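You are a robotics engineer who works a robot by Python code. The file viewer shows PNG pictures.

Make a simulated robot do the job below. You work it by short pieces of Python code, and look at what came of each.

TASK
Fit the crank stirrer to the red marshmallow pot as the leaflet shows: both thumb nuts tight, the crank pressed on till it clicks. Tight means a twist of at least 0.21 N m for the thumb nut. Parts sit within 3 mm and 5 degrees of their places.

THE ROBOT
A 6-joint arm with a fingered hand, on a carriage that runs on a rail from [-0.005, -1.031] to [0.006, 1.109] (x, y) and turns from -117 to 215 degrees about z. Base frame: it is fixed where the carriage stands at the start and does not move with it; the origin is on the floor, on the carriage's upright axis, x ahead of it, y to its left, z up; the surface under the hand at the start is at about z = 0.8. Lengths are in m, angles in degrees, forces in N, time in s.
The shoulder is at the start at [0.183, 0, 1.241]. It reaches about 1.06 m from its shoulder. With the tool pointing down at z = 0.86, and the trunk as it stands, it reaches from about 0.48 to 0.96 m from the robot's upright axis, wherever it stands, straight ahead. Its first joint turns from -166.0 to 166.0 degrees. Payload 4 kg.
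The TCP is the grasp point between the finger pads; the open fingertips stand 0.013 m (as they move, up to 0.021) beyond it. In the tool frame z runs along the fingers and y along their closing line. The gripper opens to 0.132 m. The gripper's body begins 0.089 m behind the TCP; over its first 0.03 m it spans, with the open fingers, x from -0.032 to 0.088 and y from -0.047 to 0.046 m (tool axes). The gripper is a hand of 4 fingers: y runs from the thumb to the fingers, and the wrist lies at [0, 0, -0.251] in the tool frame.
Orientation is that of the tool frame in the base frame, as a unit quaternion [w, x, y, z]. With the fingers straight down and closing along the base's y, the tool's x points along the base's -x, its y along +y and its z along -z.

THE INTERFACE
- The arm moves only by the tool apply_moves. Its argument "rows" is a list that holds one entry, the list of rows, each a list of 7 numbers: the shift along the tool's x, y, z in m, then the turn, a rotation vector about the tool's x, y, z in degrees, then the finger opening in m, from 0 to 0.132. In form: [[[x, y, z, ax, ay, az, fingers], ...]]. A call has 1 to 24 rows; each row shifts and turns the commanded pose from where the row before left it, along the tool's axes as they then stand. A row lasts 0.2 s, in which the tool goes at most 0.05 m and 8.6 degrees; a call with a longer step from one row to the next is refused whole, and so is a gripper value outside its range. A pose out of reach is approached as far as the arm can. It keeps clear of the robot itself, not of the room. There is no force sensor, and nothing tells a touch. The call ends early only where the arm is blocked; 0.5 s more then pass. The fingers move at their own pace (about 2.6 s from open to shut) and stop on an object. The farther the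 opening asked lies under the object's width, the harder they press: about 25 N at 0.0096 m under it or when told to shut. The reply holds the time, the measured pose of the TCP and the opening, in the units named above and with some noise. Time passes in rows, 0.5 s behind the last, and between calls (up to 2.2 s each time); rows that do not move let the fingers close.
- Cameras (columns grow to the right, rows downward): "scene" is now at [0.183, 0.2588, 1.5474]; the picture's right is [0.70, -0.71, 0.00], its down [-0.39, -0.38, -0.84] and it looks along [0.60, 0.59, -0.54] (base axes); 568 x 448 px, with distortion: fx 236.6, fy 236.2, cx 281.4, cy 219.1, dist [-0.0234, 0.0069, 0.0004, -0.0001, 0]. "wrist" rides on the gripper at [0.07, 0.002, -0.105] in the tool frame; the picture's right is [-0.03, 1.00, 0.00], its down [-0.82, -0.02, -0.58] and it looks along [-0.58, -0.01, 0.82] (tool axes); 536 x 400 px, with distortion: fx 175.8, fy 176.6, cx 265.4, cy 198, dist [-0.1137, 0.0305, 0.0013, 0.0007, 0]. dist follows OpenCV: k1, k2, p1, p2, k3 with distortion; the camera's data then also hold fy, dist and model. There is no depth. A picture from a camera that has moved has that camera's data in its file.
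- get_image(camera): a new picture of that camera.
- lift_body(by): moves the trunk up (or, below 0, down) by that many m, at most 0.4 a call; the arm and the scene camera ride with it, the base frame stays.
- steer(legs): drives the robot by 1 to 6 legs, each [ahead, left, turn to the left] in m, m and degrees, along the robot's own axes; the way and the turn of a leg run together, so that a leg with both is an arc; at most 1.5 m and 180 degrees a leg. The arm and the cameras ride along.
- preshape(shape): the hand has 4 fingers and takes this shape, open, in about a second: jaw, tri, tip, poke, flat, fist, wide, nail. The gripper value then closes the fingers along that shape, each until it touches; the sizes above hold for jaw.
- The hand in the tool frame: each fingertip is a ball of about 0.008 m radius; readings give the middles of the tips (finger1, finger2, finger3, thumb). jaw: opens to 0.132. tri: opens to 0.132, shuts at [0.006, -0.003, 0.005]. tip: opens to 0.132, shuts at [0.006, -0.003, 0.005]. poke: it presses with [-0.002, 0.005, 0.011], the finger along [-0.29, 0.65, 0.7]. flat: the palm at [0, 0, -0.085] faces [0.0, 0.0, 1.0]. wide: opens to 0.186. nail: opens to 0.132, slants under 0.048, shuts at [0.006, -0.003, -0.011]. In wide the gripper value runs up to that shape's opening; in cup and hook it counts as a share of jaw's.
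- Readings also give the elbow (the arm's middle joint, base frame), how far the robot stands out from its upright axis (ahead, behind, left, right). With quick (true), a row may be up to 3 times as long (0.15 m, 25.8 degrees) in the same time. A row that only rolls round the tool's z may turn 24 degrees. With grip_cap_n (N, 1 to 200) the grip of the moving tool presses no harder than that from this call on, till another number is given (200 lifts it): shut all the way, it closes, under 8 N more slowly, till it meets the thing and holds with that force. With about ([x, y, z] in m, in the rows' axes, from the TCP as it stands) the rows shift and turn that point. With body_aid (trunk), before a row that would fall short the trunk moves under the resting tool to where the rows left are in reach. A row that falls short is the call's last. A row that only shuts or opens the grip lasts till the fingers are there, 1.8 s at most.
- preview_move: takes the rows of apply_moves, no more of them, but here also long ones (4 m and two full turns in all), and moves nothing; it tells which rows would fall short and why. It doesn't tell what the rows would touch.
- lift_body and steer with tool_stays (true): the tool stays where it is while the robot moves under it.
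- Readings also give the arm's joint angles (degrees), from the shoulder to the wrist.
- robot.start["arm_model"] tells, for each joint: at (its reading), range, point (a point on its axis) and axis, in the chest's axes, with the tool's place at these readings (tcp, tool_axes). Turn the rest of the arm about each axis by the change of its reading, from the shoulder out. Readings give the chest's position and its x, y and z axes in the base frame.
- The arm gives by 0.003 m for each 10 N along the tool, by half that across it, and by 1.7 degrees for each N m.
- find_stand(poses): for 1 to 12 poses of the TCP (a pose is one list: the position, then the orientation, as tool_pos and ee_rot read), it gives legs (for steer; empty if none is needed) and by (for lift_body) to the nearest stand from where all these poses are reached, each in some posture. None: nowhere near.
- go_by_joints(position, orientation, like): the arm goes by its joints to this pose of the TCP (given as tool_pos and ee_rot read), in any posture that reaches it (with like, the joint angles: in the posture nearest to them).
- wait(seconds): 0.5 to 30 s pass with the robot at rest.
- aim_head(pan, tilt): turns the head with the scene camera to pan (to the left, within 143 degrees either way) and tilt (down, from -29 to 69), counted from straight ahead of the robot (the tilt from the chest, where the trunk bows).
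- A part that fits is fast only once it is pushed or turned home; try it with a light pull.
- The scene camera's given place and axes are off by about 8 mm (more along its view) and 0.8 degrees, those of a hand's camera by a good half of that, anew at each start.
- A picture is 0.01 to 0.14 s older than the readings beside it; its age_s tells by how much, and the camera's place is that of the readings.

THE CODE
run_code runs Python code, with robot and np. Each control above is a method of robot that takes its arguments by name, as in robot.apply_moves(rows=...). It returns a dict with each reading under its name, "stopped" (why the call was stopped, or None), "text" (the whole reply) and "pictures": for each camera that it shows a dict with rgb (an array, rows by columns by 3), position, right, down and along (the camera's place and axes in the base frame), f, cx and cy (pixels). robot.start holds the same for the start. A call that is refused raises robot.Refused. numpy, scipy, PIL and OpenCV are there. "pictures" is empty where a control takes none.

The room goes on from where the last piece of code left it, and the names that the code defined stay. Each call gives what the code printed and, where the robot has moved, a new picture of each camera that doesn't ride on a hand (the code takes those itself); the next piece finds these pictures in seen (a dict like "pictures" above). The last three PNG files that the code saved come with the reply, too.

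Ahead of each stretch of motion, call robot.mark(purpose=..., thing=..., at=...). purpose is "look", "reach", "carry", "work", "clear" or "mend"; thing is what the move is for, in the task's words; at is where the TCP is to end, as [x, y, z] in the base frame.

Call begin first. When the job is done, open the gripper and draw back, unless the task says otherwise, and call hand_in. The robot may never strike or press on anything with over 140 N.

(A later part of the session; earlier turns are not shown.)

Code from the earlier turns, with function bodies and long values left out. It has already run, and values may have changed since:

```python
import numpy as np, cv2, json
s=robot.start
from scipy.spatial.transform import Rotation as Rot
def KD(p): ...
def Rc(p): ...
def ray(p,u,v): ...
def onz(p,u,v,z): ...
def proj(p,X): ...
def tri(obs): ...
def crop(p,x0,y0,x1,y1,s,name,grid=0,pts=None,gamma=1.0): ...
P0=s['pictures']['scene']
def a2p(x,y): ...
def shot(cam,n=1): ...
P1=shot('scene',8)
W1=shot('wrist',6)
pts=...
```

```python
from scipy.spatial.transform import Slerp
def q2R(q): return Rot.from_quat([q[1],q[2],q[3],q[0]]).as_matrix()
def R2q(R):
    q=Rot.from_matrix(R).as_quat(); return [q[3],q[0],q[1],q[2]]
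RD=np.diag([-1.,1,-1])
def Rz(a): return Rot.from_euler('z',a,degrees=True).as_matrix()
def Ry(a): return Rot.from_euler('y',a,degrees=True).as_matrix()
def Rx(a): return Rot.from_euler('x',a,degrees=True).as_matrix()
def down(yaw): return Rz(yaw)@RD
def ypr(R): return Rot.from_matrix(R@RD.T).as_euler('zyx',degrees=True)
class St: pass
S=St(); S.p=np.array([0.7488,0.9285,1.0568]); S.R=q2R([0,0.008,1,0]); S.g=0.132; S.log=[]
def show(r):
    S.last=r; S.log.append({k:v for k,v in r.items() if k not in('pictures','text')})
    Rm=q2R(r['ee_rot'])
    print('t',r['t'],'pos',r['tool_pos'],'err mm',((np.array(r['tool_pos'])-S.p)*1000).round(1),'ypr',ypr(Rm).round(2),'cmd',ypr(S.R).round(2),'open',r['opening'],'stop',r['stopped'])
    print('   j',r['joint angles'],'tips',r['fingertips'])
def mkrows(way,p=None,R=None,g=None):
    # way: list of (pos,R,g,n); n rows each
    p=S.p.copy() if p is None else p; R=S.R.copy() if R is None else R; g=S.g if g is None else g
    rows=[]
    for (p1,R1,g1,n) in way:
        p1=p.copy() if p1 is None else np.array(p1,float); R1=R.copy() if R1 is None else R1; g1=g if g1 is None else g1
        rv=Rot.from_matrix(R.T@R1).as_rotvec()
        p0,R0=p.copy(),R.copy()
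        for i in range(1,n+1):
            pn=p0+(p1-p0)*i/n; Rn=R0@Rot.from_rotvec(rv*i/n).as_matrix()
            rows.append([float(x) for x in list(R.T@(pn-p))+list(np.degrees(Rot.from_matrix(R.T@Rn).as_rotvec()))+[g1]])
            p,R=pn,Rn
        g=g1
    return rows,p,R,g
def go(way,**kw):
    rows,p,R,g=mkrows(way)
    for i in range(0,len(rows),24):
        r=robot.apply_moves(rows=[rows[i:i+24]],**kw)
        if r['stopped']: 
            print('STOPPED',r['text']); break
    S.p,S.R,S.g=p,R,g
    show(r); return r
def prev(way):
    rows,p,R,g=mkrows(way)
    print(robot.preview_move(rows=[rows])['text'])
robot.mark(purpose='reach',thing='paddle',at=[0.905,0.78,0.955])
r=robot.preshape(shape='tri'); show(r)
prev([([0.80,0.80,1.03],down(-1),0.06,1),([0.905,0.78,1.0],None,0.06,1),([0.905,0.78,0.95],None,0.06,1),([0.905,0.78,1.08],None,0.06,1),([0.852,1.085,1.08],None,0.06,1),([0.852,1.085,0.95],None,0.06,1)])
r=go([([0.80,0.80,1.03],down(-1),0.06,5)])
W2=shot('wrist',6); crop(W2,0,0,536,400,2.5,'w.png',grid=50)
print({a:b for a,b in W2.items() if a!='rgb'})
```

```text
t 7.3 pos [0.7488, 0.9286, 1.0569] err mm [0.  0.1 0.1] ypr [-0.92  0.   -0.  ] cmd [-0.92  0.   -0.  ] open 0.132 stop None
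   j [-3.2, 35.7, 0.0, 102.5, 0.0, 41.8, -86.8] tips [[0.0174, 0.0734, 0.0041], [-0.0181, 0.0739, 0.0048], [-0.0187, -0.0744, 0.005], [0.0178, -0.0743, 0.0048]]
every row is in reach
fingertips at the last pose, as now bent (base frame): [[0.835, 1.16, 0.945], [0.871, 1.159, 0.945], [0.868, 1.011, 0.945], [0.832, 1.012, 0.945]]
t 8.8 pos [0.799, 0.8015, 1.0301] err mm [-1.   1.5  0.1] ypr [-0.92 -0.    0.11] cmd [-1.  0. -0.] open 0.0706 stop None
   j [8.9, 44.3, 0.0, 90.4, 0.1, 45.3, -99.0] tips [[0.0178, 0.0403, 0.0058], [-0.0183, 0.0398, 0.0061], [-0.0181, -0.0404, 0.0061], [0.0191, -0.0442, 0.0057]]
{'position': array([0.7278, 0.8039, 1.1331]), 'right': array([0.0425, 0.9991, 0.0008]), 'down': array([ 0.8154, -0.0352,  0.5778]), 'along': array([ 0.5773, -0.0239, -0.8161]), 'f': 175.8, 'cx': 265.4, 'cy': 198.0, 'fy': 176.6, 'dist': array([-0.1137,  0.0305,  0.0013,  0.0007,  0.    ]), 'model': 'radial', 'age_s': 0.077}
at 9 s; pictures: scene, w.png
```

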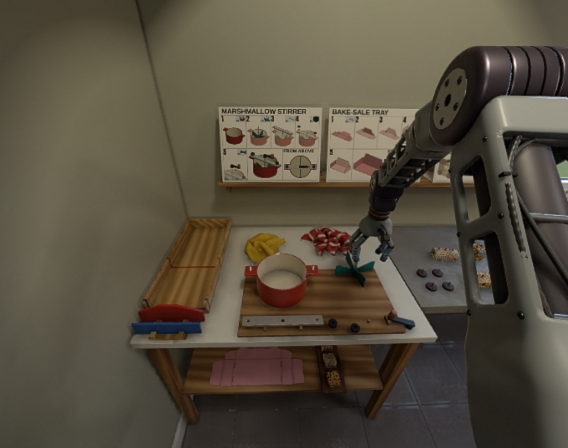

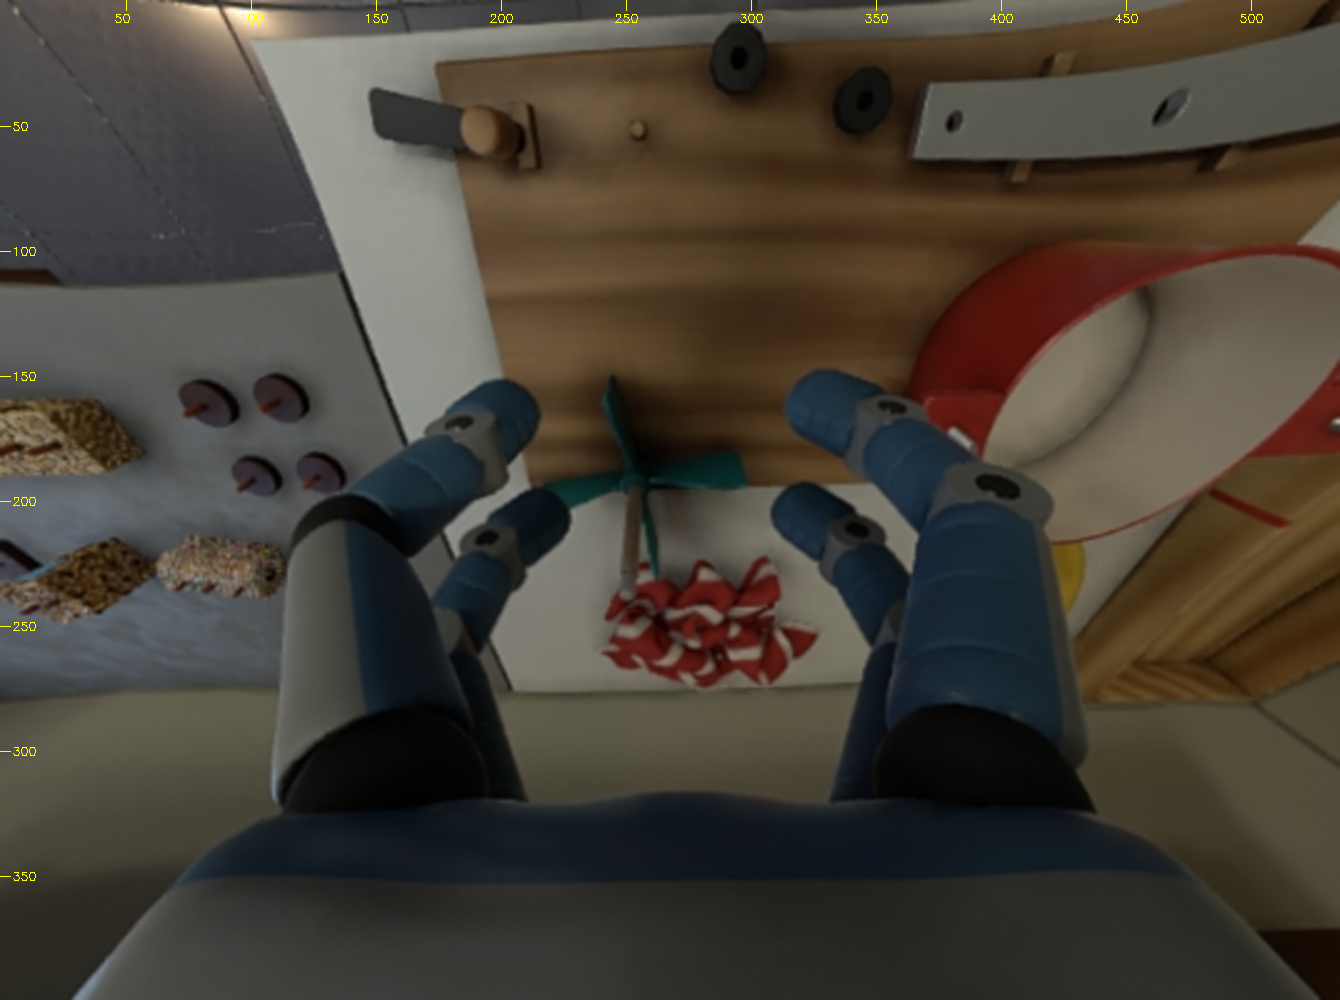

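```python
for i in range(4):
    r=robot.get_image(camera='wrist'); p=r['pictures']['wrist']; print(p['position'],p['along'],p['right'],[k for k in r if k not in('pictures','text')])
print(r['text'])
P2=shot('scene',8)
crop(W2,210,140,310,250,10,'a.png',grid=10,gamma=0.7)
crop(P2,325,225,395,295,14,'b.png',grid=10,gamma=0.7)
crop(W2,140,5,400,85,5.5,'c.png',grid=10,gamma=0.7)
```

```text
[0.7278 0.8039 1.1331] [ 0.5773 -0.0239 -0.8161] [0.0425 0.9991 0.0008] ['stopped', 'taken']
[0.7278 0.8039 1.1331] [ 0.5773 -0.0239 -0.8161] [0.0425 0.9991 0.0008] ['stopped', 'taken']
[0.7278 0.8039 1.1331] [ 0.5773 -0.0239 -0.8161] [0.0425 0.9991 0.0008] ['stopped', 'taken']
[0.7278 0.8039 1.1331] [ 0.5773 -0.0239 -0.8161] [0.0425 0.9991 0.0008] ['stopped', 'taken']
taken
at 9 s; pictures: a.png, b.png, c.png
```

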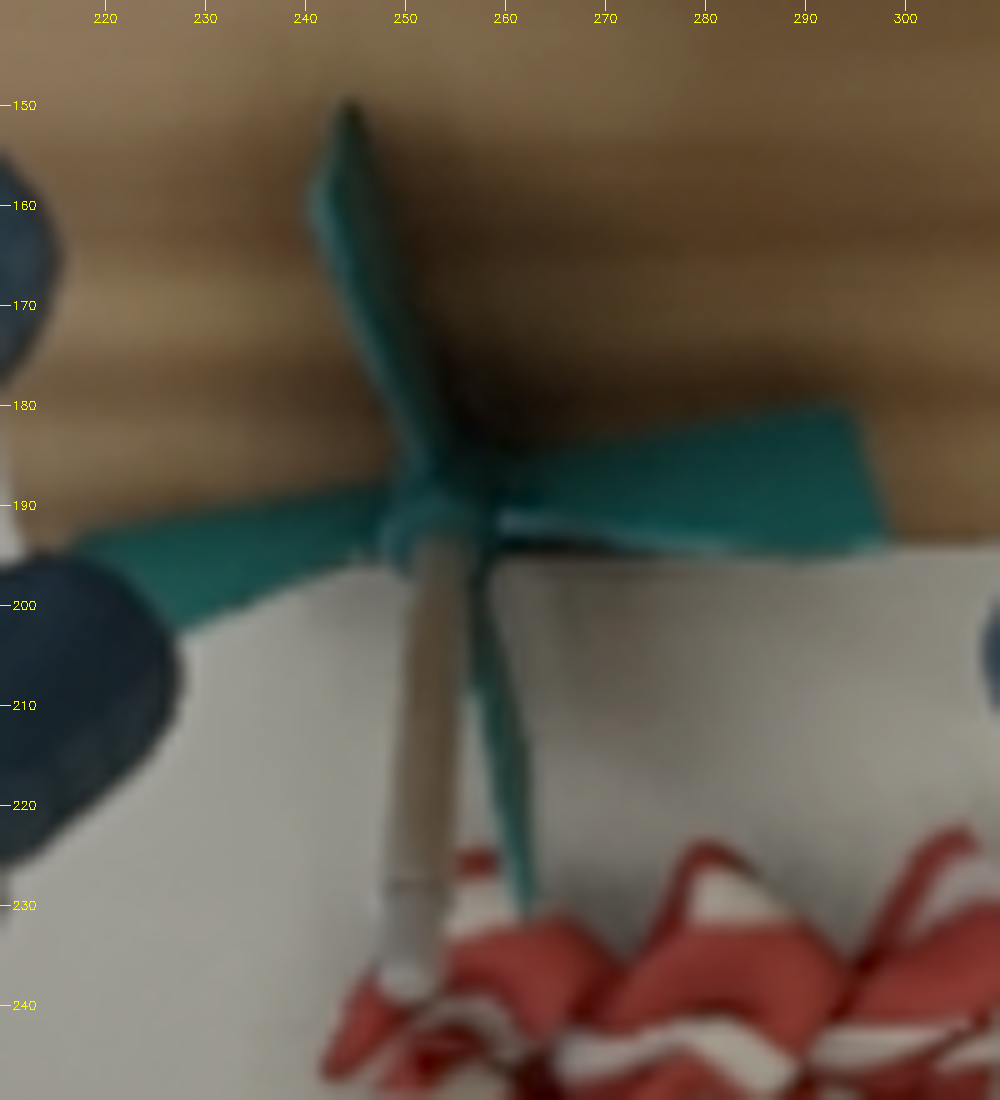

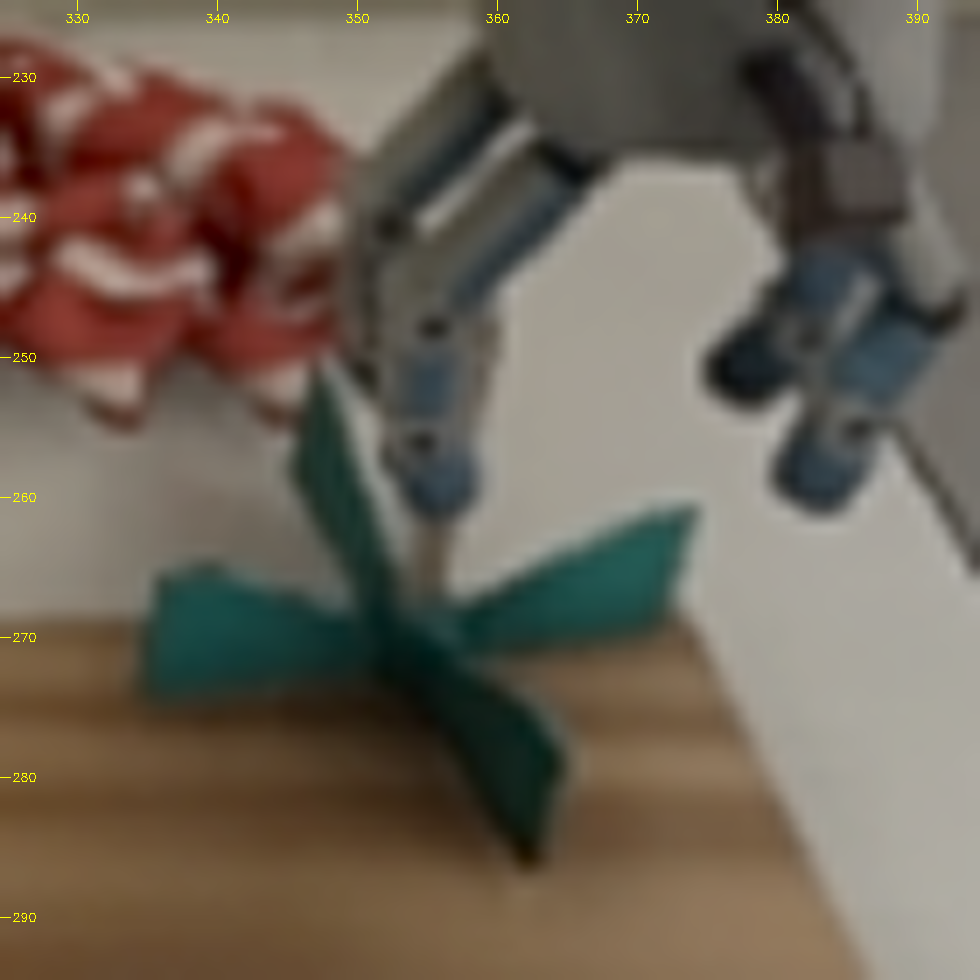

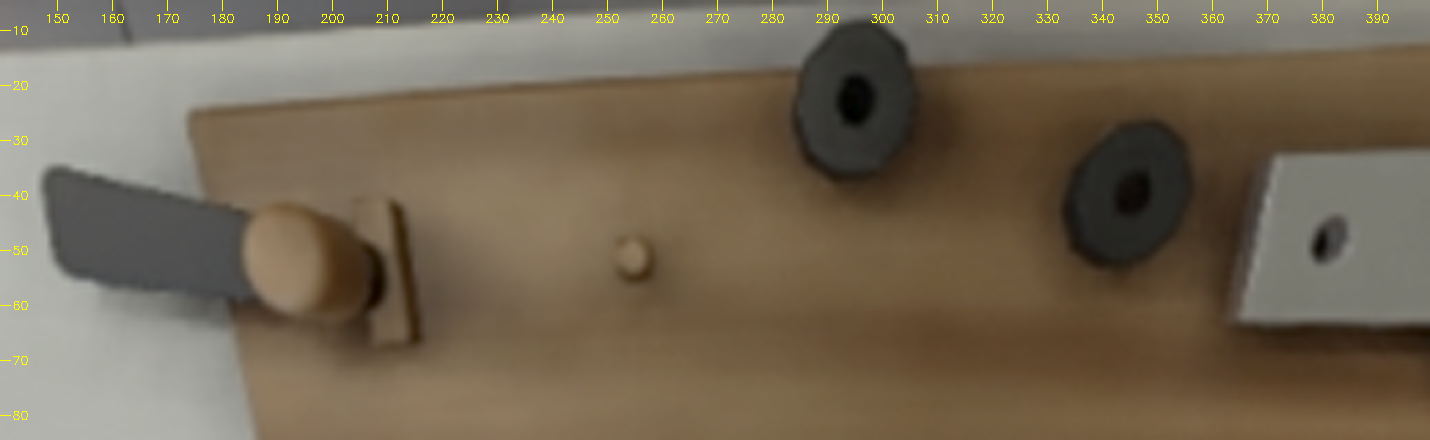

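```python
pts=dict(
peg=[(W1,184.7,94.3),(W2,254.5,51.2)],
n1=[(W1,256.7,82.7),(W2,345.4,39.3)],
n2=[(W1,212,72.5),(W2,294.9,22.6)],
hR=[(W1,288.3,88.2),(W2,381.3,48)],
boardFR=[(W1,120.7,75.5),(W2,173.7,24.8)],
studRtop=[(W1,292.5,200.5),(W2,386.5,177)],
knob=[(W1,128.7,101.5),(W2,191.3,51.7)],
blade1=[(W1,191.5,170.5),(W2,244.5,149.5)],
blade2=[(W1,238.5,195.5),(W2,294.3,179.5)],
blade2t=[(W1,236.5,207.5),(W2,298.3,194.3)],
blade3t=[(W1,213,238),(W2,262,231)],
shafttop=[(W1,186.3,245.3),(W2,250.3,237.5)],
hubtop=[(W1,202,207),(W2,253.2,194)],
crk1=[(W1,99.5,85),(W2,147.3,34.7)],
crk2=[(W1,104,99),(W2,150.3,55)],
)
for k,o in pts.items():
    X,e=tri(o);print(k,X,e)
```

```text
peg [0.6911 0.7901 0.8241] [array([-0.05, -0.07]), array([0.04, 0.1 ])]
n1 [0.6816 0.9165 0.8284] [array([-0.15, -0.36]), array([0.08, 0.49])]
n2 [0.6627 0.8456 0.8299] [array([-0.09, -0.16]), array([0.06, 0.24])]
hR [0.6918 0.9683 0.8312] [array([-0.08, -0.25]), array([0.03, 0.34])]
boardFR [0.6522 0.6787 0.8138] [array([-0.1, -0.1]), array([0.1 , 0.15])]
studRtop [0.8469 0.9683 0.9284] [array([-0.36, -1.45]), array([0.46, 1.69])]
knob [0.6911 0.7137 0.8668] [array([0.06, 0.06]), array([-0.06, -0.09])]
blade1 [0.8406 0.7605 0.8164] [array([-0.14, -0.3 ]), array([0.14, 0.37])]
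blade2 [0.9105 0.8569 0.8158] [array([-0.23, -0.81]), array([0.26, 0.94])]
blade2t [0.915  0.8581 0.8597] [array([0.03, 0.15]), array([-0.04, -0.18])]
blade3t [1.0079 0.7848 0.8618] [array([-0.01, -0.14]), array([0.02, 0.16])]
shafttop [0.9282 0.7727 0.9517] [array([-0.01, -0.14]), array([0.02, 0.17])]
hubtop [0.9245 0.7713 0.8404] [array([-0.05, -0.19]), array([0.06, 0.22])]
crk1 [0.6634 0.6453 0.8294] [array([-0.31, -0.25]), array([0.32, 0.38])]
crk2 [0.6846 0.6392 0.8271] [array([-0.14, -0.11]), array([0.14, 0.16])]
at 9 s; pictures: none, as the robot has not moved
```

```python
# nominal camera mount in tool frame
Rt=q2R([0,0.008,1,0]); 
CR=Rt.T@Rc(W1); Cp=Rt.T@(W1['position']-np.array([0.7488,0.9285,1.0568]))
print(CR,Cp)
Rt0=q2R([0,-0.001,1,0]); Wst=s['pictures']['wrist']; print(Rt0.T@Rc(Wst),Rt0.T@(Wst['position']-np.array(s['tool_pos'])))
def toolcam(p,CR_=None,Cp_=None):
    CR_=CR if CR_ is None else CR_; Cp_=Cp if Cp_ is None else Cp_
    q=dict(p); q['position']=Cp_; q['right'],q['down'],q['along']=CR_.T; return q
def ball(p,c,r,n=60):
    o=np.array(p['position']);d=c-o;L=np.linalg.norm(d);d=d/L
    a=np.cross(d,[0,1,0.01]);a/=np.linalg.norm(a);b=np.cross(d,a)
    t=np.linspace(0,2*np.pi,n,endpoint=False)
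    return proj(p,c+r/np.sqrt(1-(r/L)**2)*(np.outer(np.cos(t),a)+np.outer(np.sin(t),b)))
T=toolcam(W1)
pp=np.vstack([ball(T,np.array(c),0.008) for c in s['fingertips']])
crop(Wst,120,135,410,250,5,'a.png',grid=10,pts=pp,gamma=0.7)
T=toolcam(W2)
pp=np.vstack([ball(T,np.array(c),0.008) for c in [[.018,.038,.006],[-.018,.038,.006],[-.018,-.038,.006],[.018,-.038,.006]]])
crop(W2,160,135,380,250,6,'b.png',grid=10,pts=pp,gamma=0.7)
```

```text
[[-0.0249 -0.8161 -0.5773]
 [ 0.9997 -0.0196 -0.0155]
 [ 0.0013 -0.5775  0.8164]] [ 0.0706  0.0021 -0.1049]
[[-0.0268 -0.817  -0.5761]
 [ 0.9996 -0.0216 -0.0159]
 [ 0.0005 -0.5763  0.8172]] [ 0.0703  0.0013 -0.1042]
at 9 s; pictures: a.png, b.png
```

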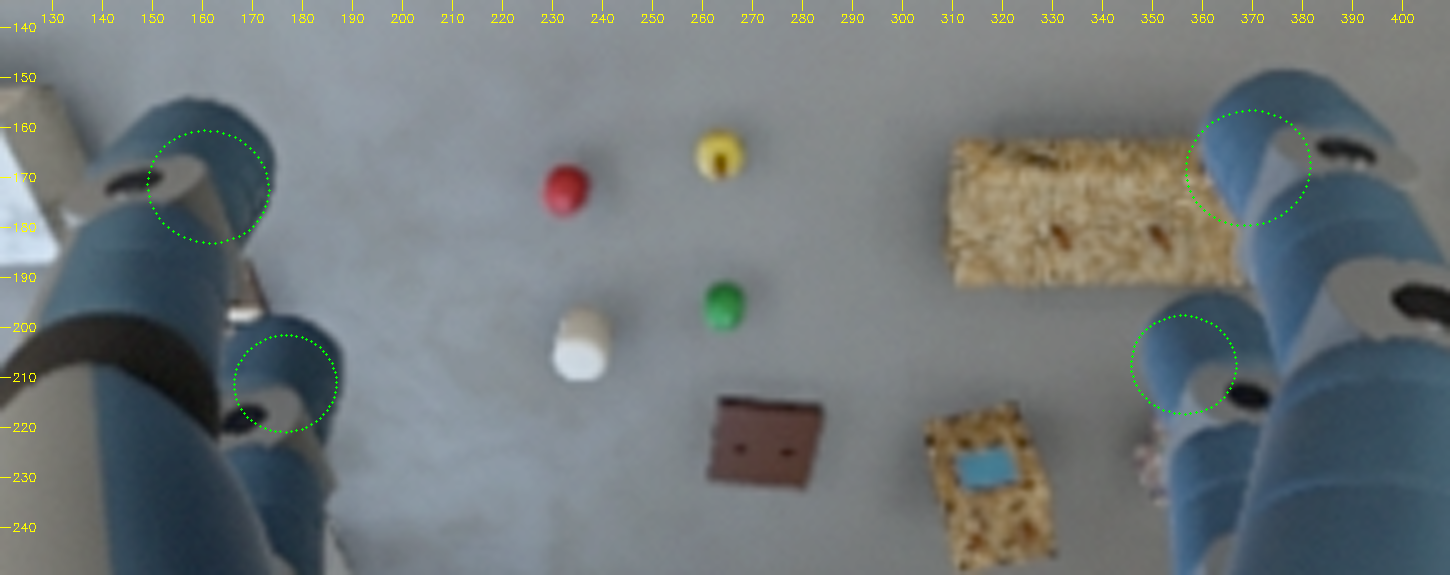

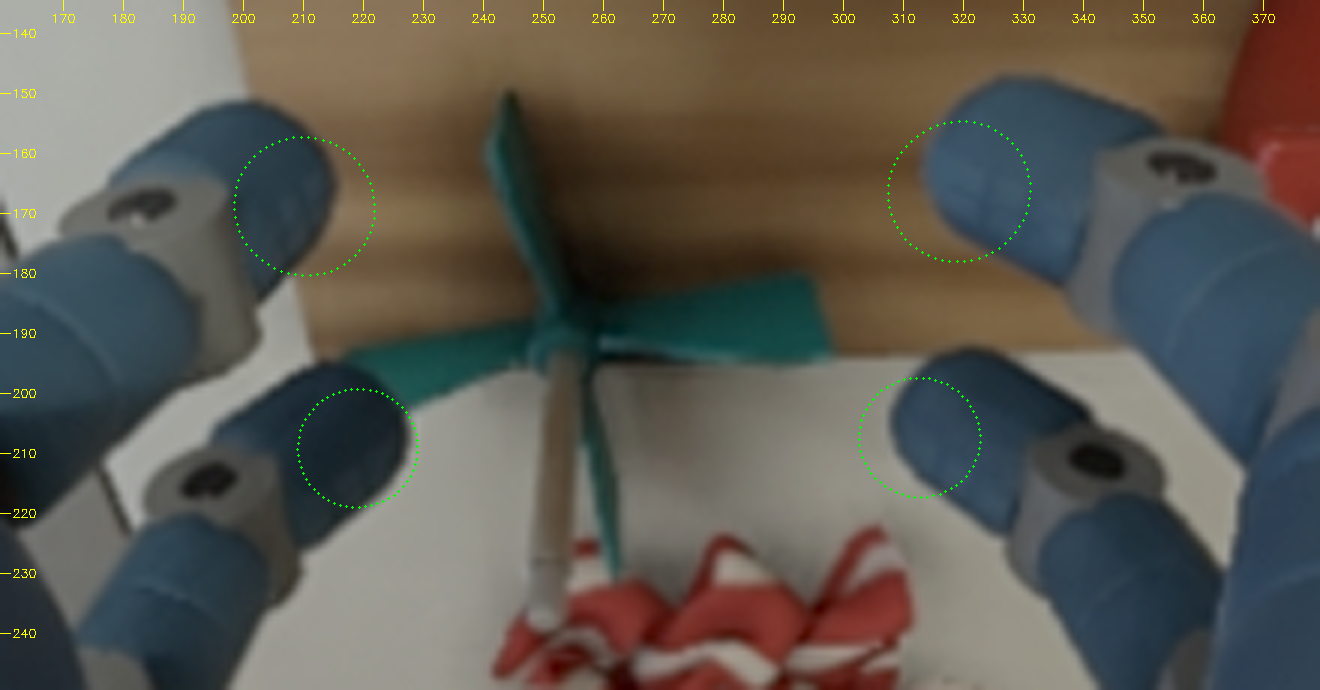

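```python
sh=np.array([0.926,0.772,0.952])
Rg=down(-82)
tcp=sh-Rg@np.array([0.018,0,0]); tcp[2]=0.985
robot.mark(purpose='reach',thing='paddle',at=[float(tcp[0]),float(tcp[1]),0.932])
prev([(tcp,Rg,0.04,1),(tcp+[0,0,0.07],Rg,0.04,1),([0.85,1.067,1.055],down(-90),0.04,1)])
r=go([(tcp,Rg,0.04,7)]) if False else go([(tcp,Rg,0.04,10)])
W3=shot('wrist',6); crop(W3,0,0,536,400,2.5,'w.png',grid=50)
print({a:b for a,b in W3.items() if a!='rgb'})
```

```text
every row is in reach
fingertips at the last pose, as now bent (base frame): [[0.89, 1.085, 1.049], [0.89, 1.049, 1.049], [0.81, 1.049, 1.049], [0.808, 1.085, 1.049]]
t 11.3 pos [0.9279, 0.7552, 0.9843] err mm [-0.6  1.  -0.7] ypr [-82.3    0.18   0.31] cmd [-82.   0.  -0.] open 0.0402 stop None
   j [10.8, 66.4, 0.0, 51.1, 0.3, 62.7, -19.5] tips [[0.0195, 0.0277, 0.0046], [-0.018, 0.0276, 0.0052], [-0.0178, -0.0282, 0.0049], [0.0181, -0.0271, 0.0048]]
{'position': array([0.9187, 0.8241, 1.0895]), 'right': array([ 0.9941,  0.1076, -0.0021]), 'down': array([ 0.0894, -0.8146,  0.5731]), 'along': array([ 0.0599, -0.57  , -0.8195]), 'f': 175.8, 'cx': 265.4, 'cy': 198.0, 'fy': 176.6, 'dist': array([-0.1137,  0.0305,  0.0013,  0.0007,  0.    ]), 'model': 'radial', 'age_s': 0.085}
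at 11 s; pictures: scene, w.png
```

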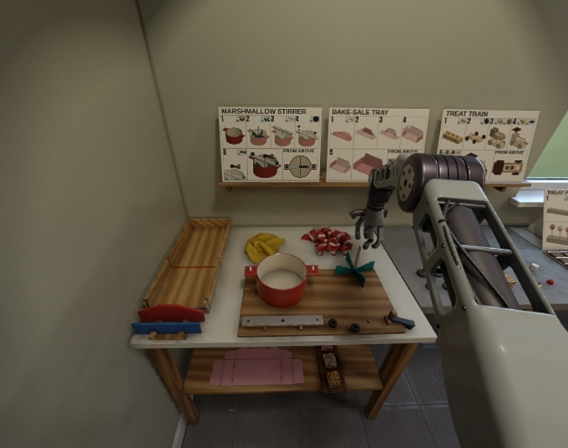

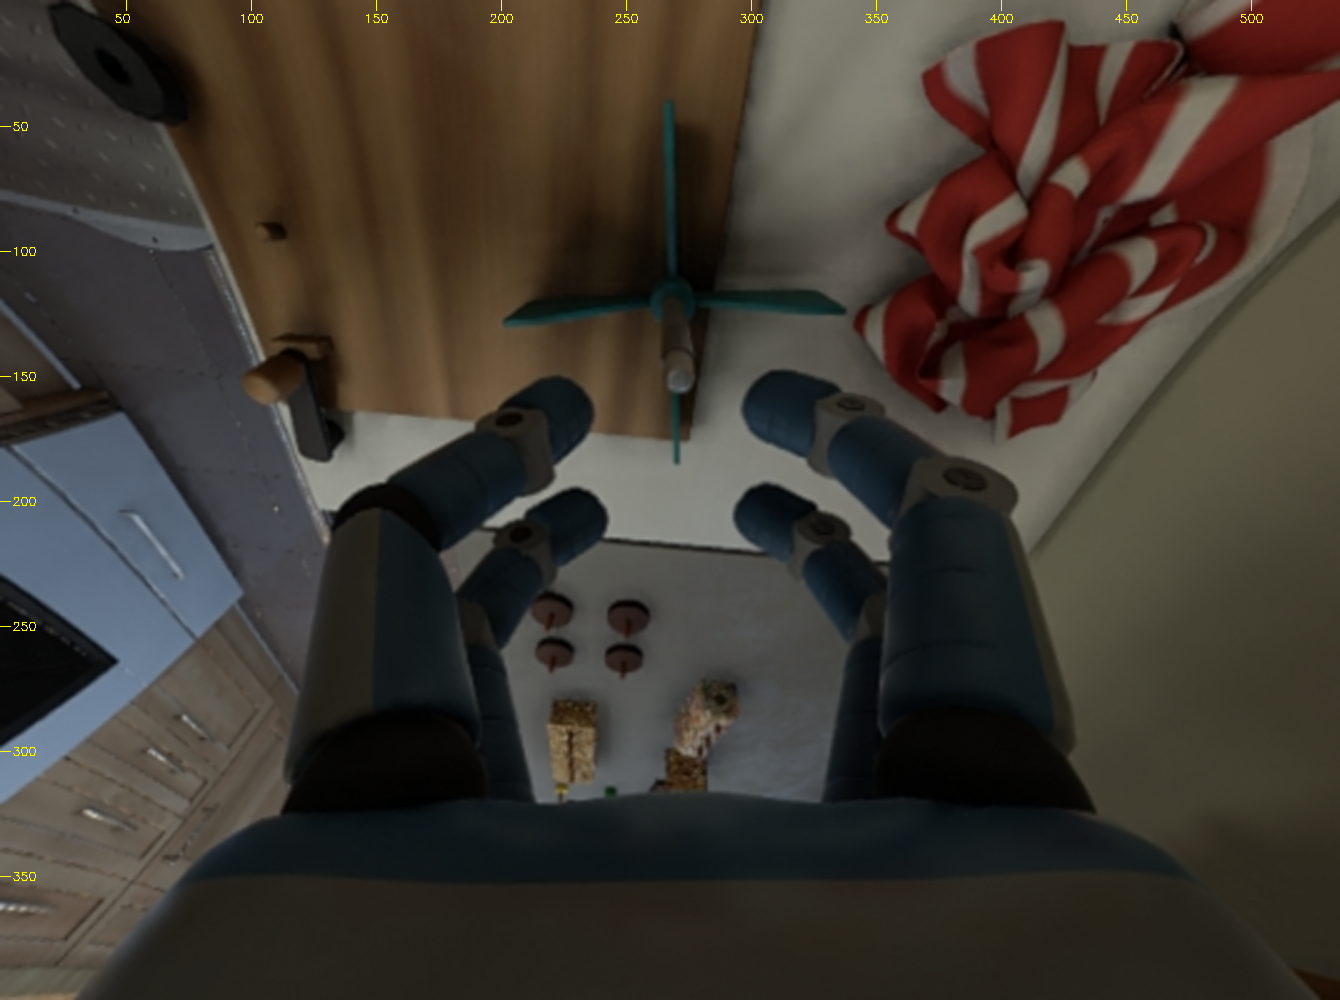

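```python
P3=shot('scene',8)
crop(W3,195,30,345,195,8,'a.png',grid=10,gamma=0.65)
crop(W3,10,0,160,200,6.5,'b.png',grid=10,gamma=0.6)
crop(P3,325,225,395,295,14,'c.png',grid=10,gamma=0.7)
```

```text
at 11 s; pictures: a.png, b.png, c.png
```

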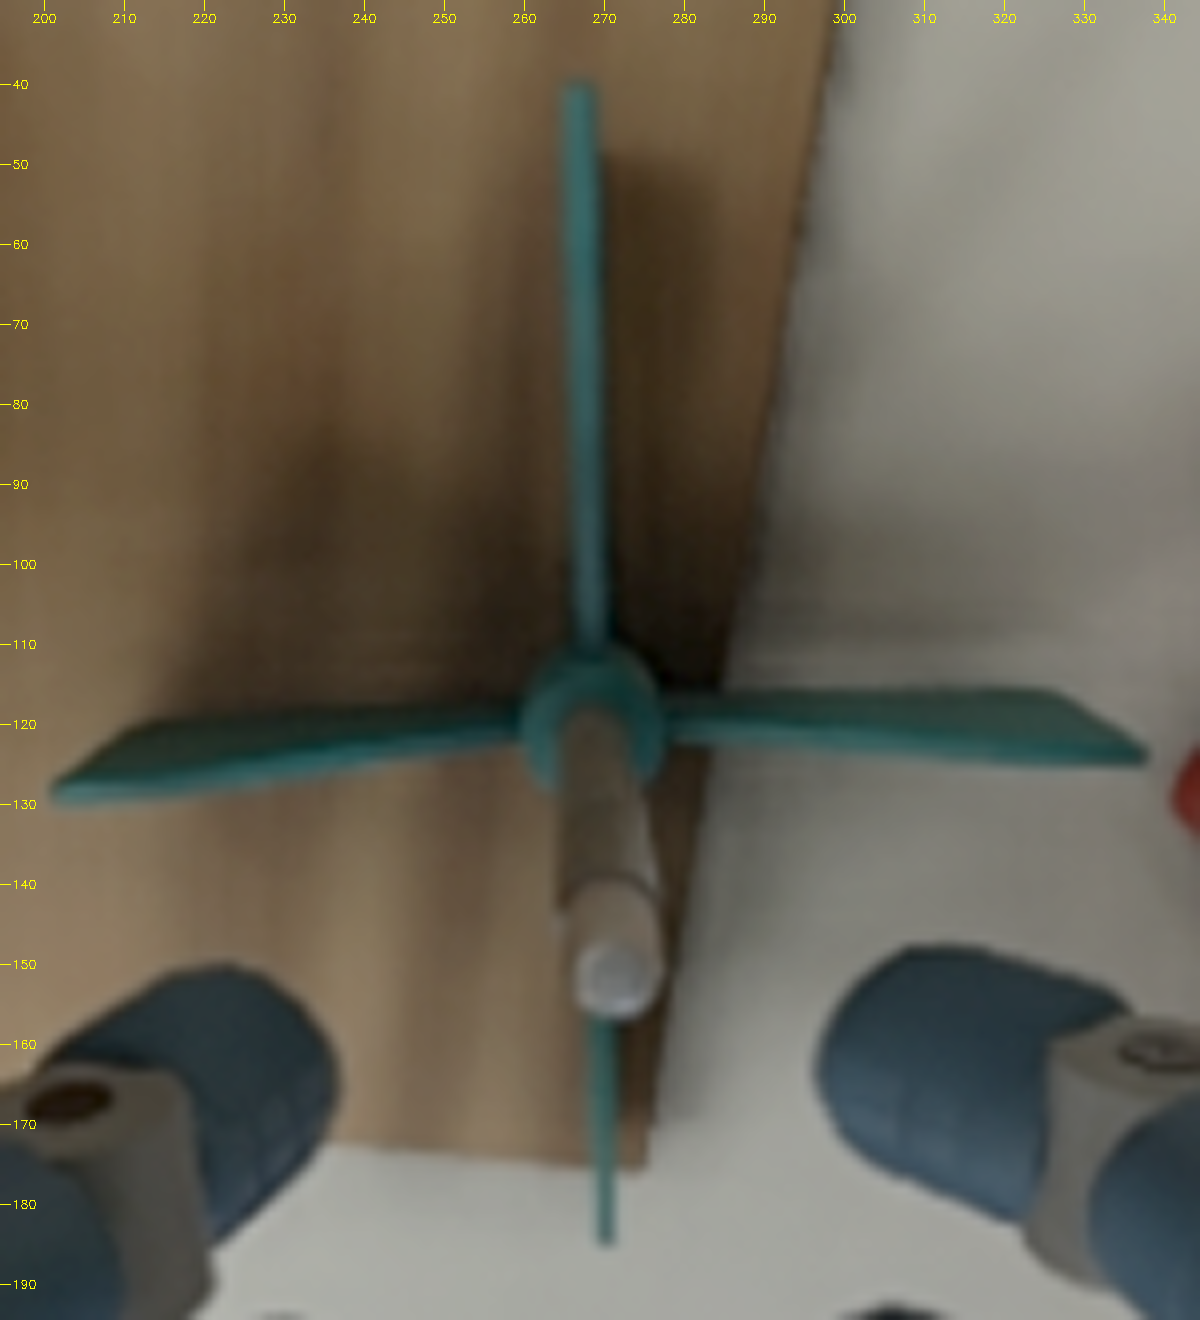

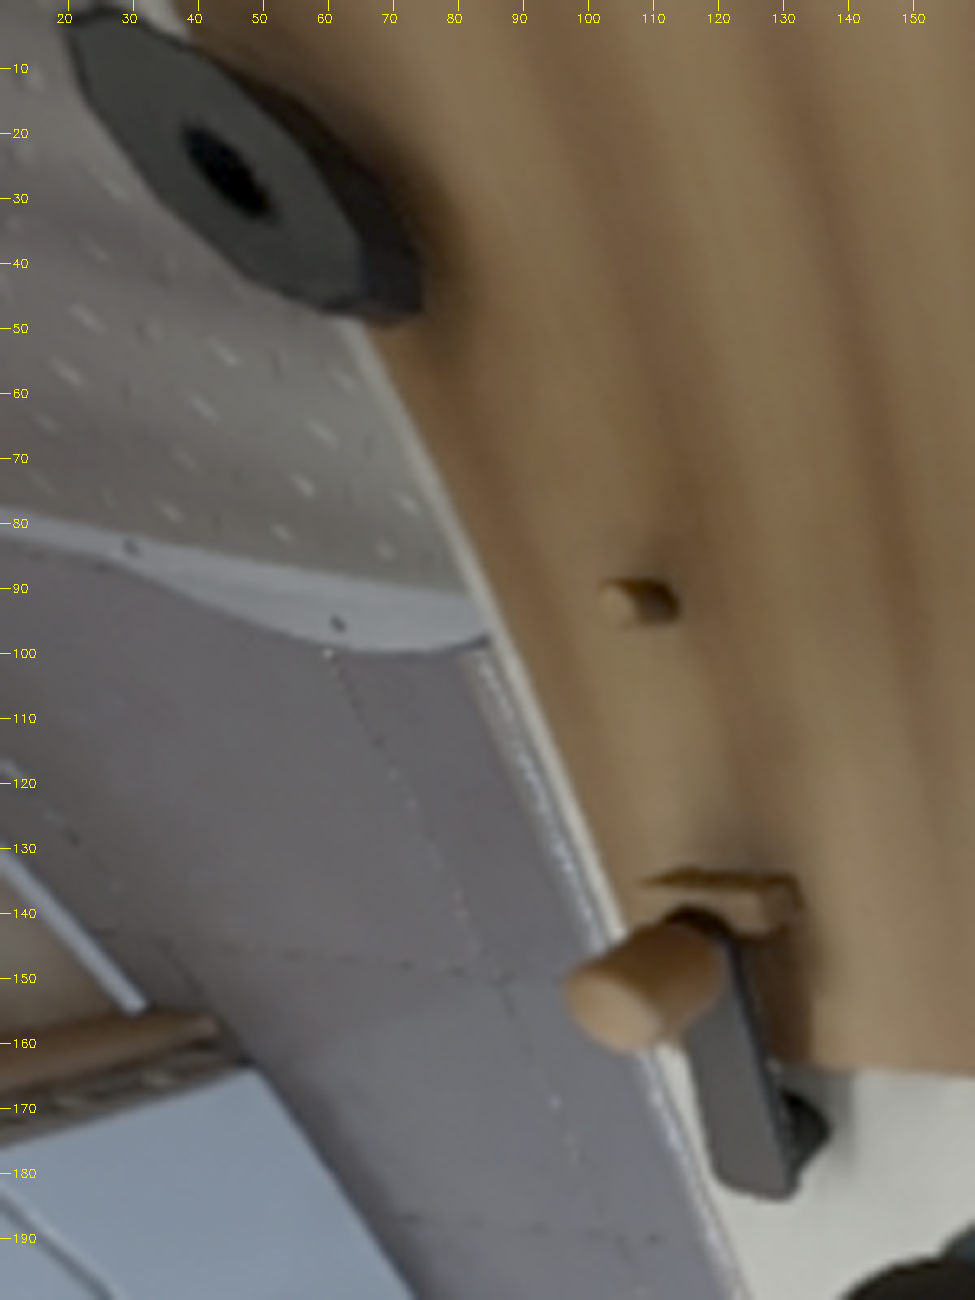

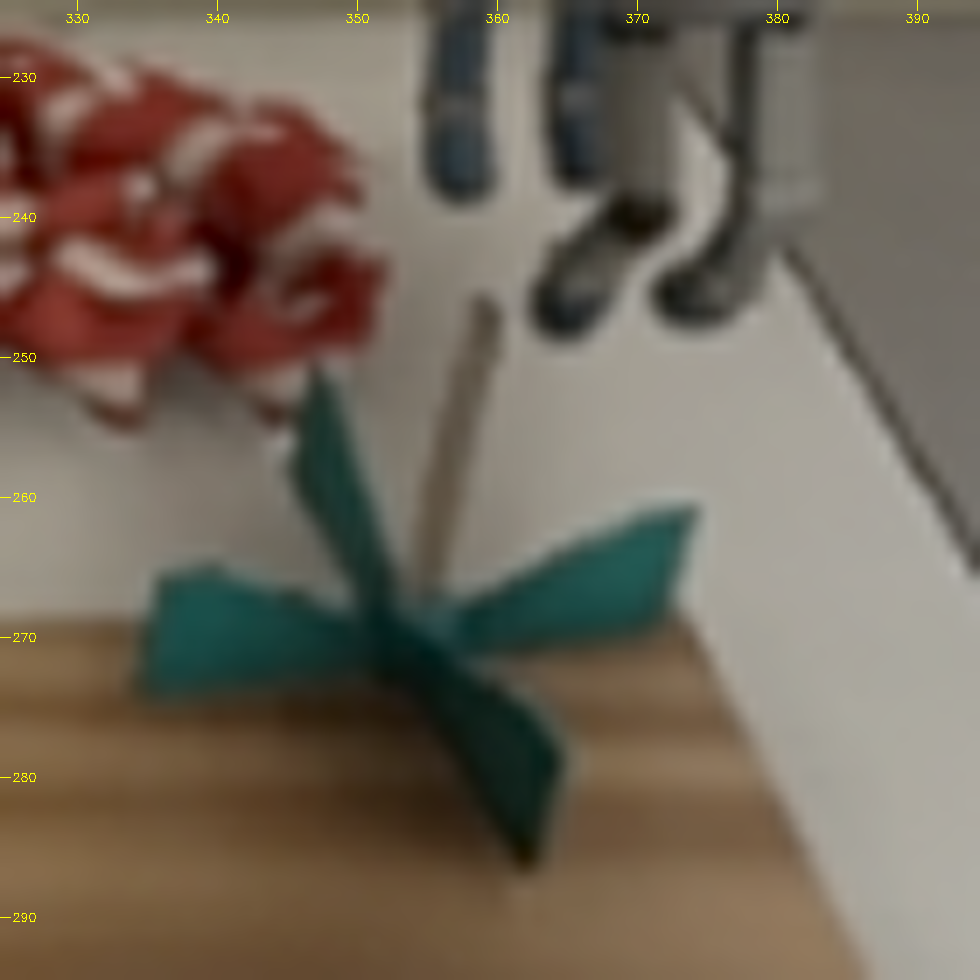

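```python
from scipy.optimize import least_squares
V={'W1':W1,'W2':W2,'W3':W3,'P1':P1}
OBS={
'peg':{'W1':(184.7,94.3),'W2':(254.5,51.2),'W3':(104.7,92.3),'P1':(368.7,320.3)},
'n1':{'W1':(256.7,82.7),'W2':(345.4,39.3),'P1':(332.3,322)},
'n2':{'W1':(212,72.5),'W2':(294.9,22.6),'W3':(45,25.7),'P1':(354.8,326.8)},
'hR':{'W1':(288.3,88.2),'W2':(381.3,48),'P1':(316.8,319.2)},
'hC':{'W1':(357,88),'P1':(282.3,320.2),'W2':(468.6,42.6)},
'hL':{'W1':(422,88.5),'P1':(247.7,320.3)},
'boardFR':{'W1':(120.7,75.5),'W2':(173.7,24.8),'P1':(404.8,331.8)},
'boardFL':{'W1':(442.8,60.3),'P1':(237,335.5)},
'boardBR':{'W3':(275.3,175.5),'P1':(373.3,267.7)},
'knob':{'W1':(128.7,101.5),'W2':(191.3,51.7),'W3':(104,156.2),'P1':(393.7,311.7)},
'b1':{'W1':(191.5,170.5),'W2':(244.5,149.5),'W3':(212,120.5),'P1':(362.3,286.5)},
'b2t':{'W1':(236.5,207.5),'W2':(298.3,194.3),'W3':(266.6,39.7),'P1':(335.8,265.7)},
'b3t':{'W1':(213,238),'W2':(262,231),'W3':(338,124.3),'P1':(347.3,250.3)},
'b4t':{'W3':(270.3,185.2),'P1':(374.3,260.7)},
'shafttop':{'W1':(186.3,245.3),'W2':(250.3,237.5),'W3':(271.3,151.8),'P1':(359.2,246.5)},
'hubtop':{'W1':(202,207),'W2':(253.2,194),'W3':(268.7,122.3)},
'crk1':{'W1':(99.5,85),'W2':(147.3,34.7),'W3':(120.3,182)},
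'crk2':{'W1':(104,99),'W2':(150.3,55),'W3':(131.3,184.3)},
}
CAL={'w':np.zeros(6),'s':np.zeros(6)}; DV={}
def corr(p,c,d=None):
    R=Rc(p); o=np.array(p['position'],float)
    if d is not None:
        o=o+d[:3]; R=Rot.from_rotvec(d[3:]).as_matrix()@R
    q=dict(p); q['position']=o+R@c[:3]; R2=R@Rot.from_rotvec(c[3:]).as_matrix(); q['right'],q['down'],q['along']=R2.T
    return q
def cv(name): return corr(V[name],CAL['w' if name[0]=='W' else 's'],DV.get(name))
def cw(p): return corr(p,CAL['w'])
def cs(p): return corr(p,CAL['s'])
def BA(extra=None,verbose=True,sp=0.0005,sr=0.1):
    global LM
    names=list(OBS); vs=list(V)
    X0=np.array([tri([(cv(v),*uv) for v,uv in OBS[n].items()])[0] for n in names])
    x0=np.r_[CAL['w'],CAL['s'],np.concatenate([DV.get(v,np.zeros(6)) for v in vs]),X0.ravel()]
    byv={v:[(i,OBS[n][v]) for i,n in enumerate(names) if v in OBS[n]] for v in vs}
    def f(x,det=False):
        res=[x[:3]/0.003,x[3:6]/np.radians(0.45),x[6:9]/0.007,x[9:12]/np.radians(0.7)]
        X=x[12+6*len(vs):].reshape(-1,3); out={}
        for j,v in enumerate(vs):
            d=x[12+6*j:18+6*j]; res+= [d[:3]/sp,d[3:]/np.radians(sr)]
            if not byv[v]: continue
            q=corr(V[v],x[:6] if v[0]=='W' else x[6:12],d)
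            e=proj(q,X[[i for i,_ in byv[v]]])-np.array([uv for _,uv in byv[v]])
            out[v]={names[i]:e[k].round(1).tolist() for k,(i,_) in enumerate(byv[v])}
            res.append(e.ravel()/0.35)
        if extra: res.append(np.array(extra(dict(zip(names,X)))))
        return out if det else np.concatenate(res)
    sol=least_squares(f,x0,x_scale=0.001,loss='soft_l1',f_scale=2.)
    x=sol.x; CAL['w']=x[:6]; CAL['s']=x[6:12]
    for j,v in enumerate(vs): DV[v]=x[12+6*j:18+6*j]
    LM=dict(zip(names,x[12+6*len(vs):].reshape(-1,3)))
    C=np.linalg.inv(sol.jac.T@sol.jac); sd=np.sqrt(np.diag(C))
    print('wrist mm',(x[:3]*1e3).round(2),'deg',np.degrees(x[3:6]).round(2),'sd',(sd[:3]*1e3).round(2),np.degrees(sd[3:6]).round(2),'tool-frame mm',(CR@x[:3]*1e3).round(2))
    print('scene mm',(x[6:9]*1e3).round(2),'deg',np.degrees(x[9:12]).round(2),'cost',sol.cost)
    if verbose:
        for i,n in enumerate(names): print(n,LM[n],(sd[12+6*len(vs)+3*i:][:3]*1e3).round(1))
        for v,o in f(x,True).items(): print(v,(DV[v][:3]*1e3).round(1),np.degrees(DV[v][3:]).round(2),{k:e for k,e in o.items() if max(abs(np.array(e)))>0.5})
def ex(L):
    return list((L['shafttop']-L['hubtop'])[:2]/0.001)+[(L['n1'][2]-L['n2'][2])/0.0003,(L['hR'][2]-L['hC'][2])/0.0003,(L['hL'][2]-L['hC'][2])/0.0003,(L['boardFR'][2]-L['boardFL'][2])/0.0005,(L['boardFR'][2]-L['boardBR'][2])/0.0005,(L['b2t'][2]-L['b3t'][2])/0.0005,(L['b4t'][2]-L['b3t'][2])/0.0005]+list((L['hL']+L['hR']-2*L['hC'])[:2]/0.0005)
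BA(ex)
```

```text
wrist mm [-0.56  1.11  0.15] deg [-0.59  0.15  0.04] sd [1.17 1.93 2.41] [0.15 0.19 0.24] tool-frame mm [-0.98 -0.58 -0.52]
scene mm [-7.58  4.03 -0.71] deg [0.28 0.79 0.12] cost 24.020650458709163
peg [0.6953 0.7904 0.8247] [1.  1.  3.5]
n1 [0.686  0.9165 0.8301] [1.3 1.4 3.5]
n2 [0.6671 0.8461 0.8301] [1.1 1.2 3.5]
hR [0.6961 0.9677 0.8341] [1.5 1.5 3.6]
hC [0.6966 1.0832 0.8341] [1.9 2.1 3.6]
hL [0.697  1.1985 0.8341] [2.4 2.8 3.6]
boardFR [0.6565 0.6781 0.812 ] [1.1 1.3 3.7]
boardFL [0.6587 1.2311 0.812 ] [2.6 3.1 3.7]
boardBR [0.9524 0.6767 0.8121] [1.4 1.5 3.7]
knob [0.6951 0.7129 0.8658] [0.9 0.9 3.4]
b1 [0.8452 0.7611 0.8183] [0.9 0.9 3.7]
b2t [0.9157 0.8579 0.866 ] [1.2 1.2 3.6]
b3t [1.0127 0.7853 0.8658] [1.7 1.3 3.6]
b4t [0.9406 0.6882 0.8659] [1.2 1.3 3.6]
shafttop [0.9285 0.7734 0.9567] [1.1 1.  3.2]
hubtop [0.9282 0.7722 0.8441] [1.1 1.  3.7]
crk1 [0.6676 0.6439 0.8269] [1.1 1.3 3.7]
crk2 [0.6891 0.6402 0.828 ] [1.  1.2 3.7]
W1 [-0.2 -0.2 -0.1] [ 0.01  0.01 -0.07] {}
W2 [0.2 0.2 0.3] [ 0.03 -0.04  0.01] {'b2t': [-0.0, -0.7]}
W3 [ 0.  -0.  -0.2] [0.   0.03 0.07] {}
P1 [-0.  0. -0.] [-0.01 -0.01 -0.01] {}
at 11 s; pictures: none, as the robot has not moved
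```

```python
CR=(Rt.T@Rc(W1)+Rt0.T@Rc(Wst))/2; u_,_,v_=np.linalg.svd(CR); CR=u_@v_; Cp=np.array([0.0703,0.0018,-0.1047])
def toolpose(p):
    R=Rc(p)@CR.T; return np.array(p['position'])-R@Cp,R
for w in (W1,W2,W3):
    a,b=toolpose(w); print(a,ypr(b))
sh=np.array([0.9284,0.7729,0.935])
Rg=down(-81.7)
tcp=sh-Rg@np.array([0.018,0,0])
r=go([(tcp+[0,0,0.012],Rg,0.03,2),(tcp,Rg,0.03,2)])
W4=shot('wrist',6); crop(W4,195,60,345,225,8,'a.png',grid=10,gamma=0.65)
a,b=toolpose(W4); print(a,ypr(b))
```

```text
[0.7485 0.9288 1.0571] [-0.8632 -0.0416 -0.0231]
[0.7982 0.8011 1.0285] [-0.9542 -0.0681  0.0965]
[0.9261 0.7547 0.9845] [-82.3411   0.0979   0.2572]
t 12.5 pos [0.9326, 0.7556, 0.9335] err mm [ 1.6  0.5 -1.5] ypr [-81.65   0.06  -0.25] cmd [-81.7   0.   -0. ] open 0.0301 stop None
   j [10.5, 71.1, 0.0, 49.1, -0.3, 59.9, -19.6] tips [[0.018, 0.0226, 0.0047], [-0.0179, 0.0216, 0.0056], [-0.0178, -0.0226, 0.0053], [0.0182, -0.0236, 0.0045]]
[0.9304 0.7542 0.9351] [-81.6054   0.1782  -0.3514]
at 13 s; pictures: scene, a.png
```

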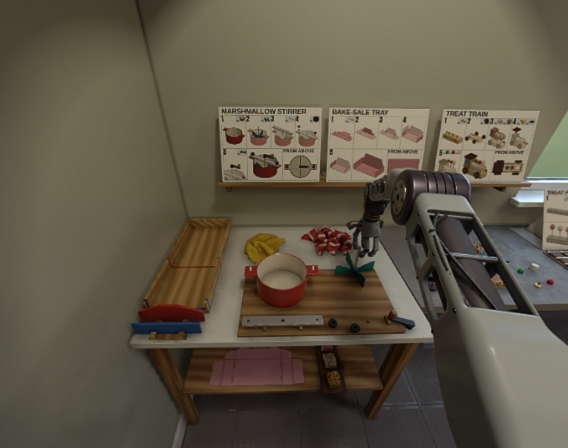

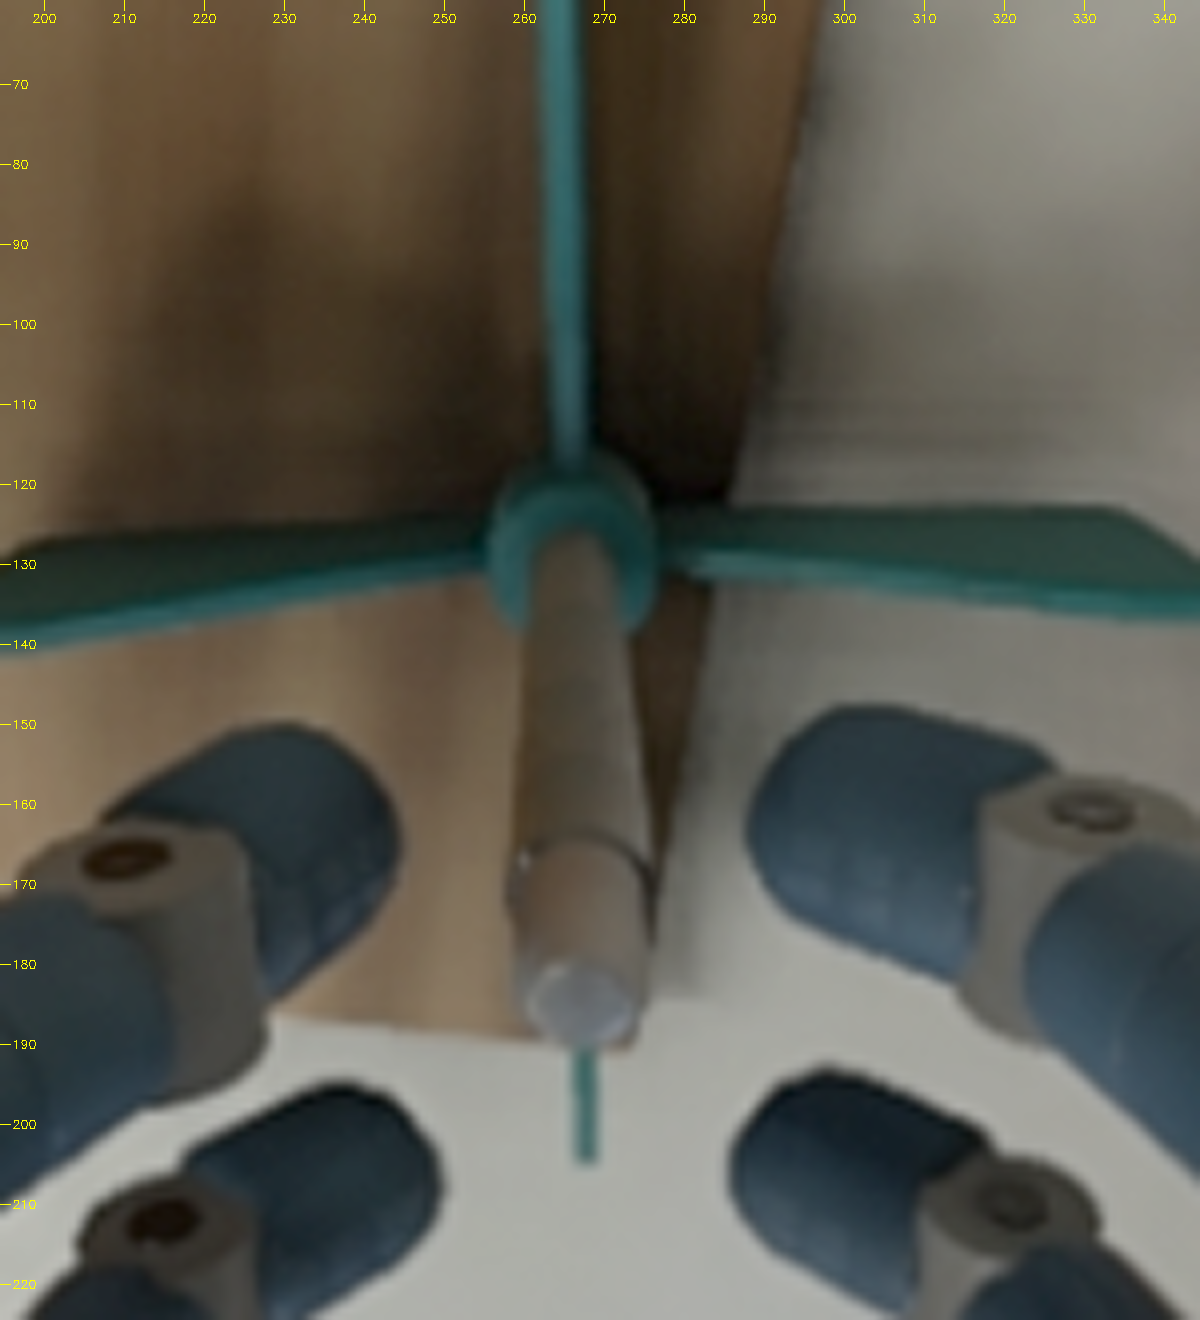

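```python
V['W4']=W4
OBS['shafttop']['W4']=(267,184.7); OBS['hubtop']['W4']=(266,130.5); OBS['b4t']['W4']=(267.7,205); OBS['boardBR']['W4']=(273.8,190.8)
BA(ex,verbose=False); print(LM['shafttop'],LM['hubtop'],DV['W4'][:3]*1e3)
def tcam(p): return corr(toolcam(p),CAL['w'])
T=tcam(W4)
tips=np.array([[.018,.023,.005],[-.018,.023,.005],[-.018,-.023,.005],[.018,-.023,.005]])
pp=np.vstack([ball(T,c,0.008) for c in tips]+[proj(T,tips)]+[proj(cv('W4'),[[*LM['shafttop'][:2],z] for z in (0.92,0.93,0.94,0.95)])])
crop(W4,195,130,345,225,8,'a.png',grid=10,gamma=0.65,pts=pp)
a,b=toolpose(W4); print(b.T@(LM['shafttop']-a-DV['W4'][:3]))
```

```text
wrist mm [-1.13  1.35  0.02] deg [-0.59  0.16  0.03] sd [1.1  1.94 2.4 ] [0.15 0.19 0.24] tool-frame mm [-1.09 -1.15 -0.77]
scene mm [-7.44  4.36  1.  ] deg [0.3  0.84 0.08] cost 27.17425021494157
[0.928  0.7731 0.9576] [0.9277 0.7721 0.8451] [-0.0881  0.1347 -0.3143]
[ 0.0187  0.0004 -0.0229]
at 13 s; pictures: a.png
```

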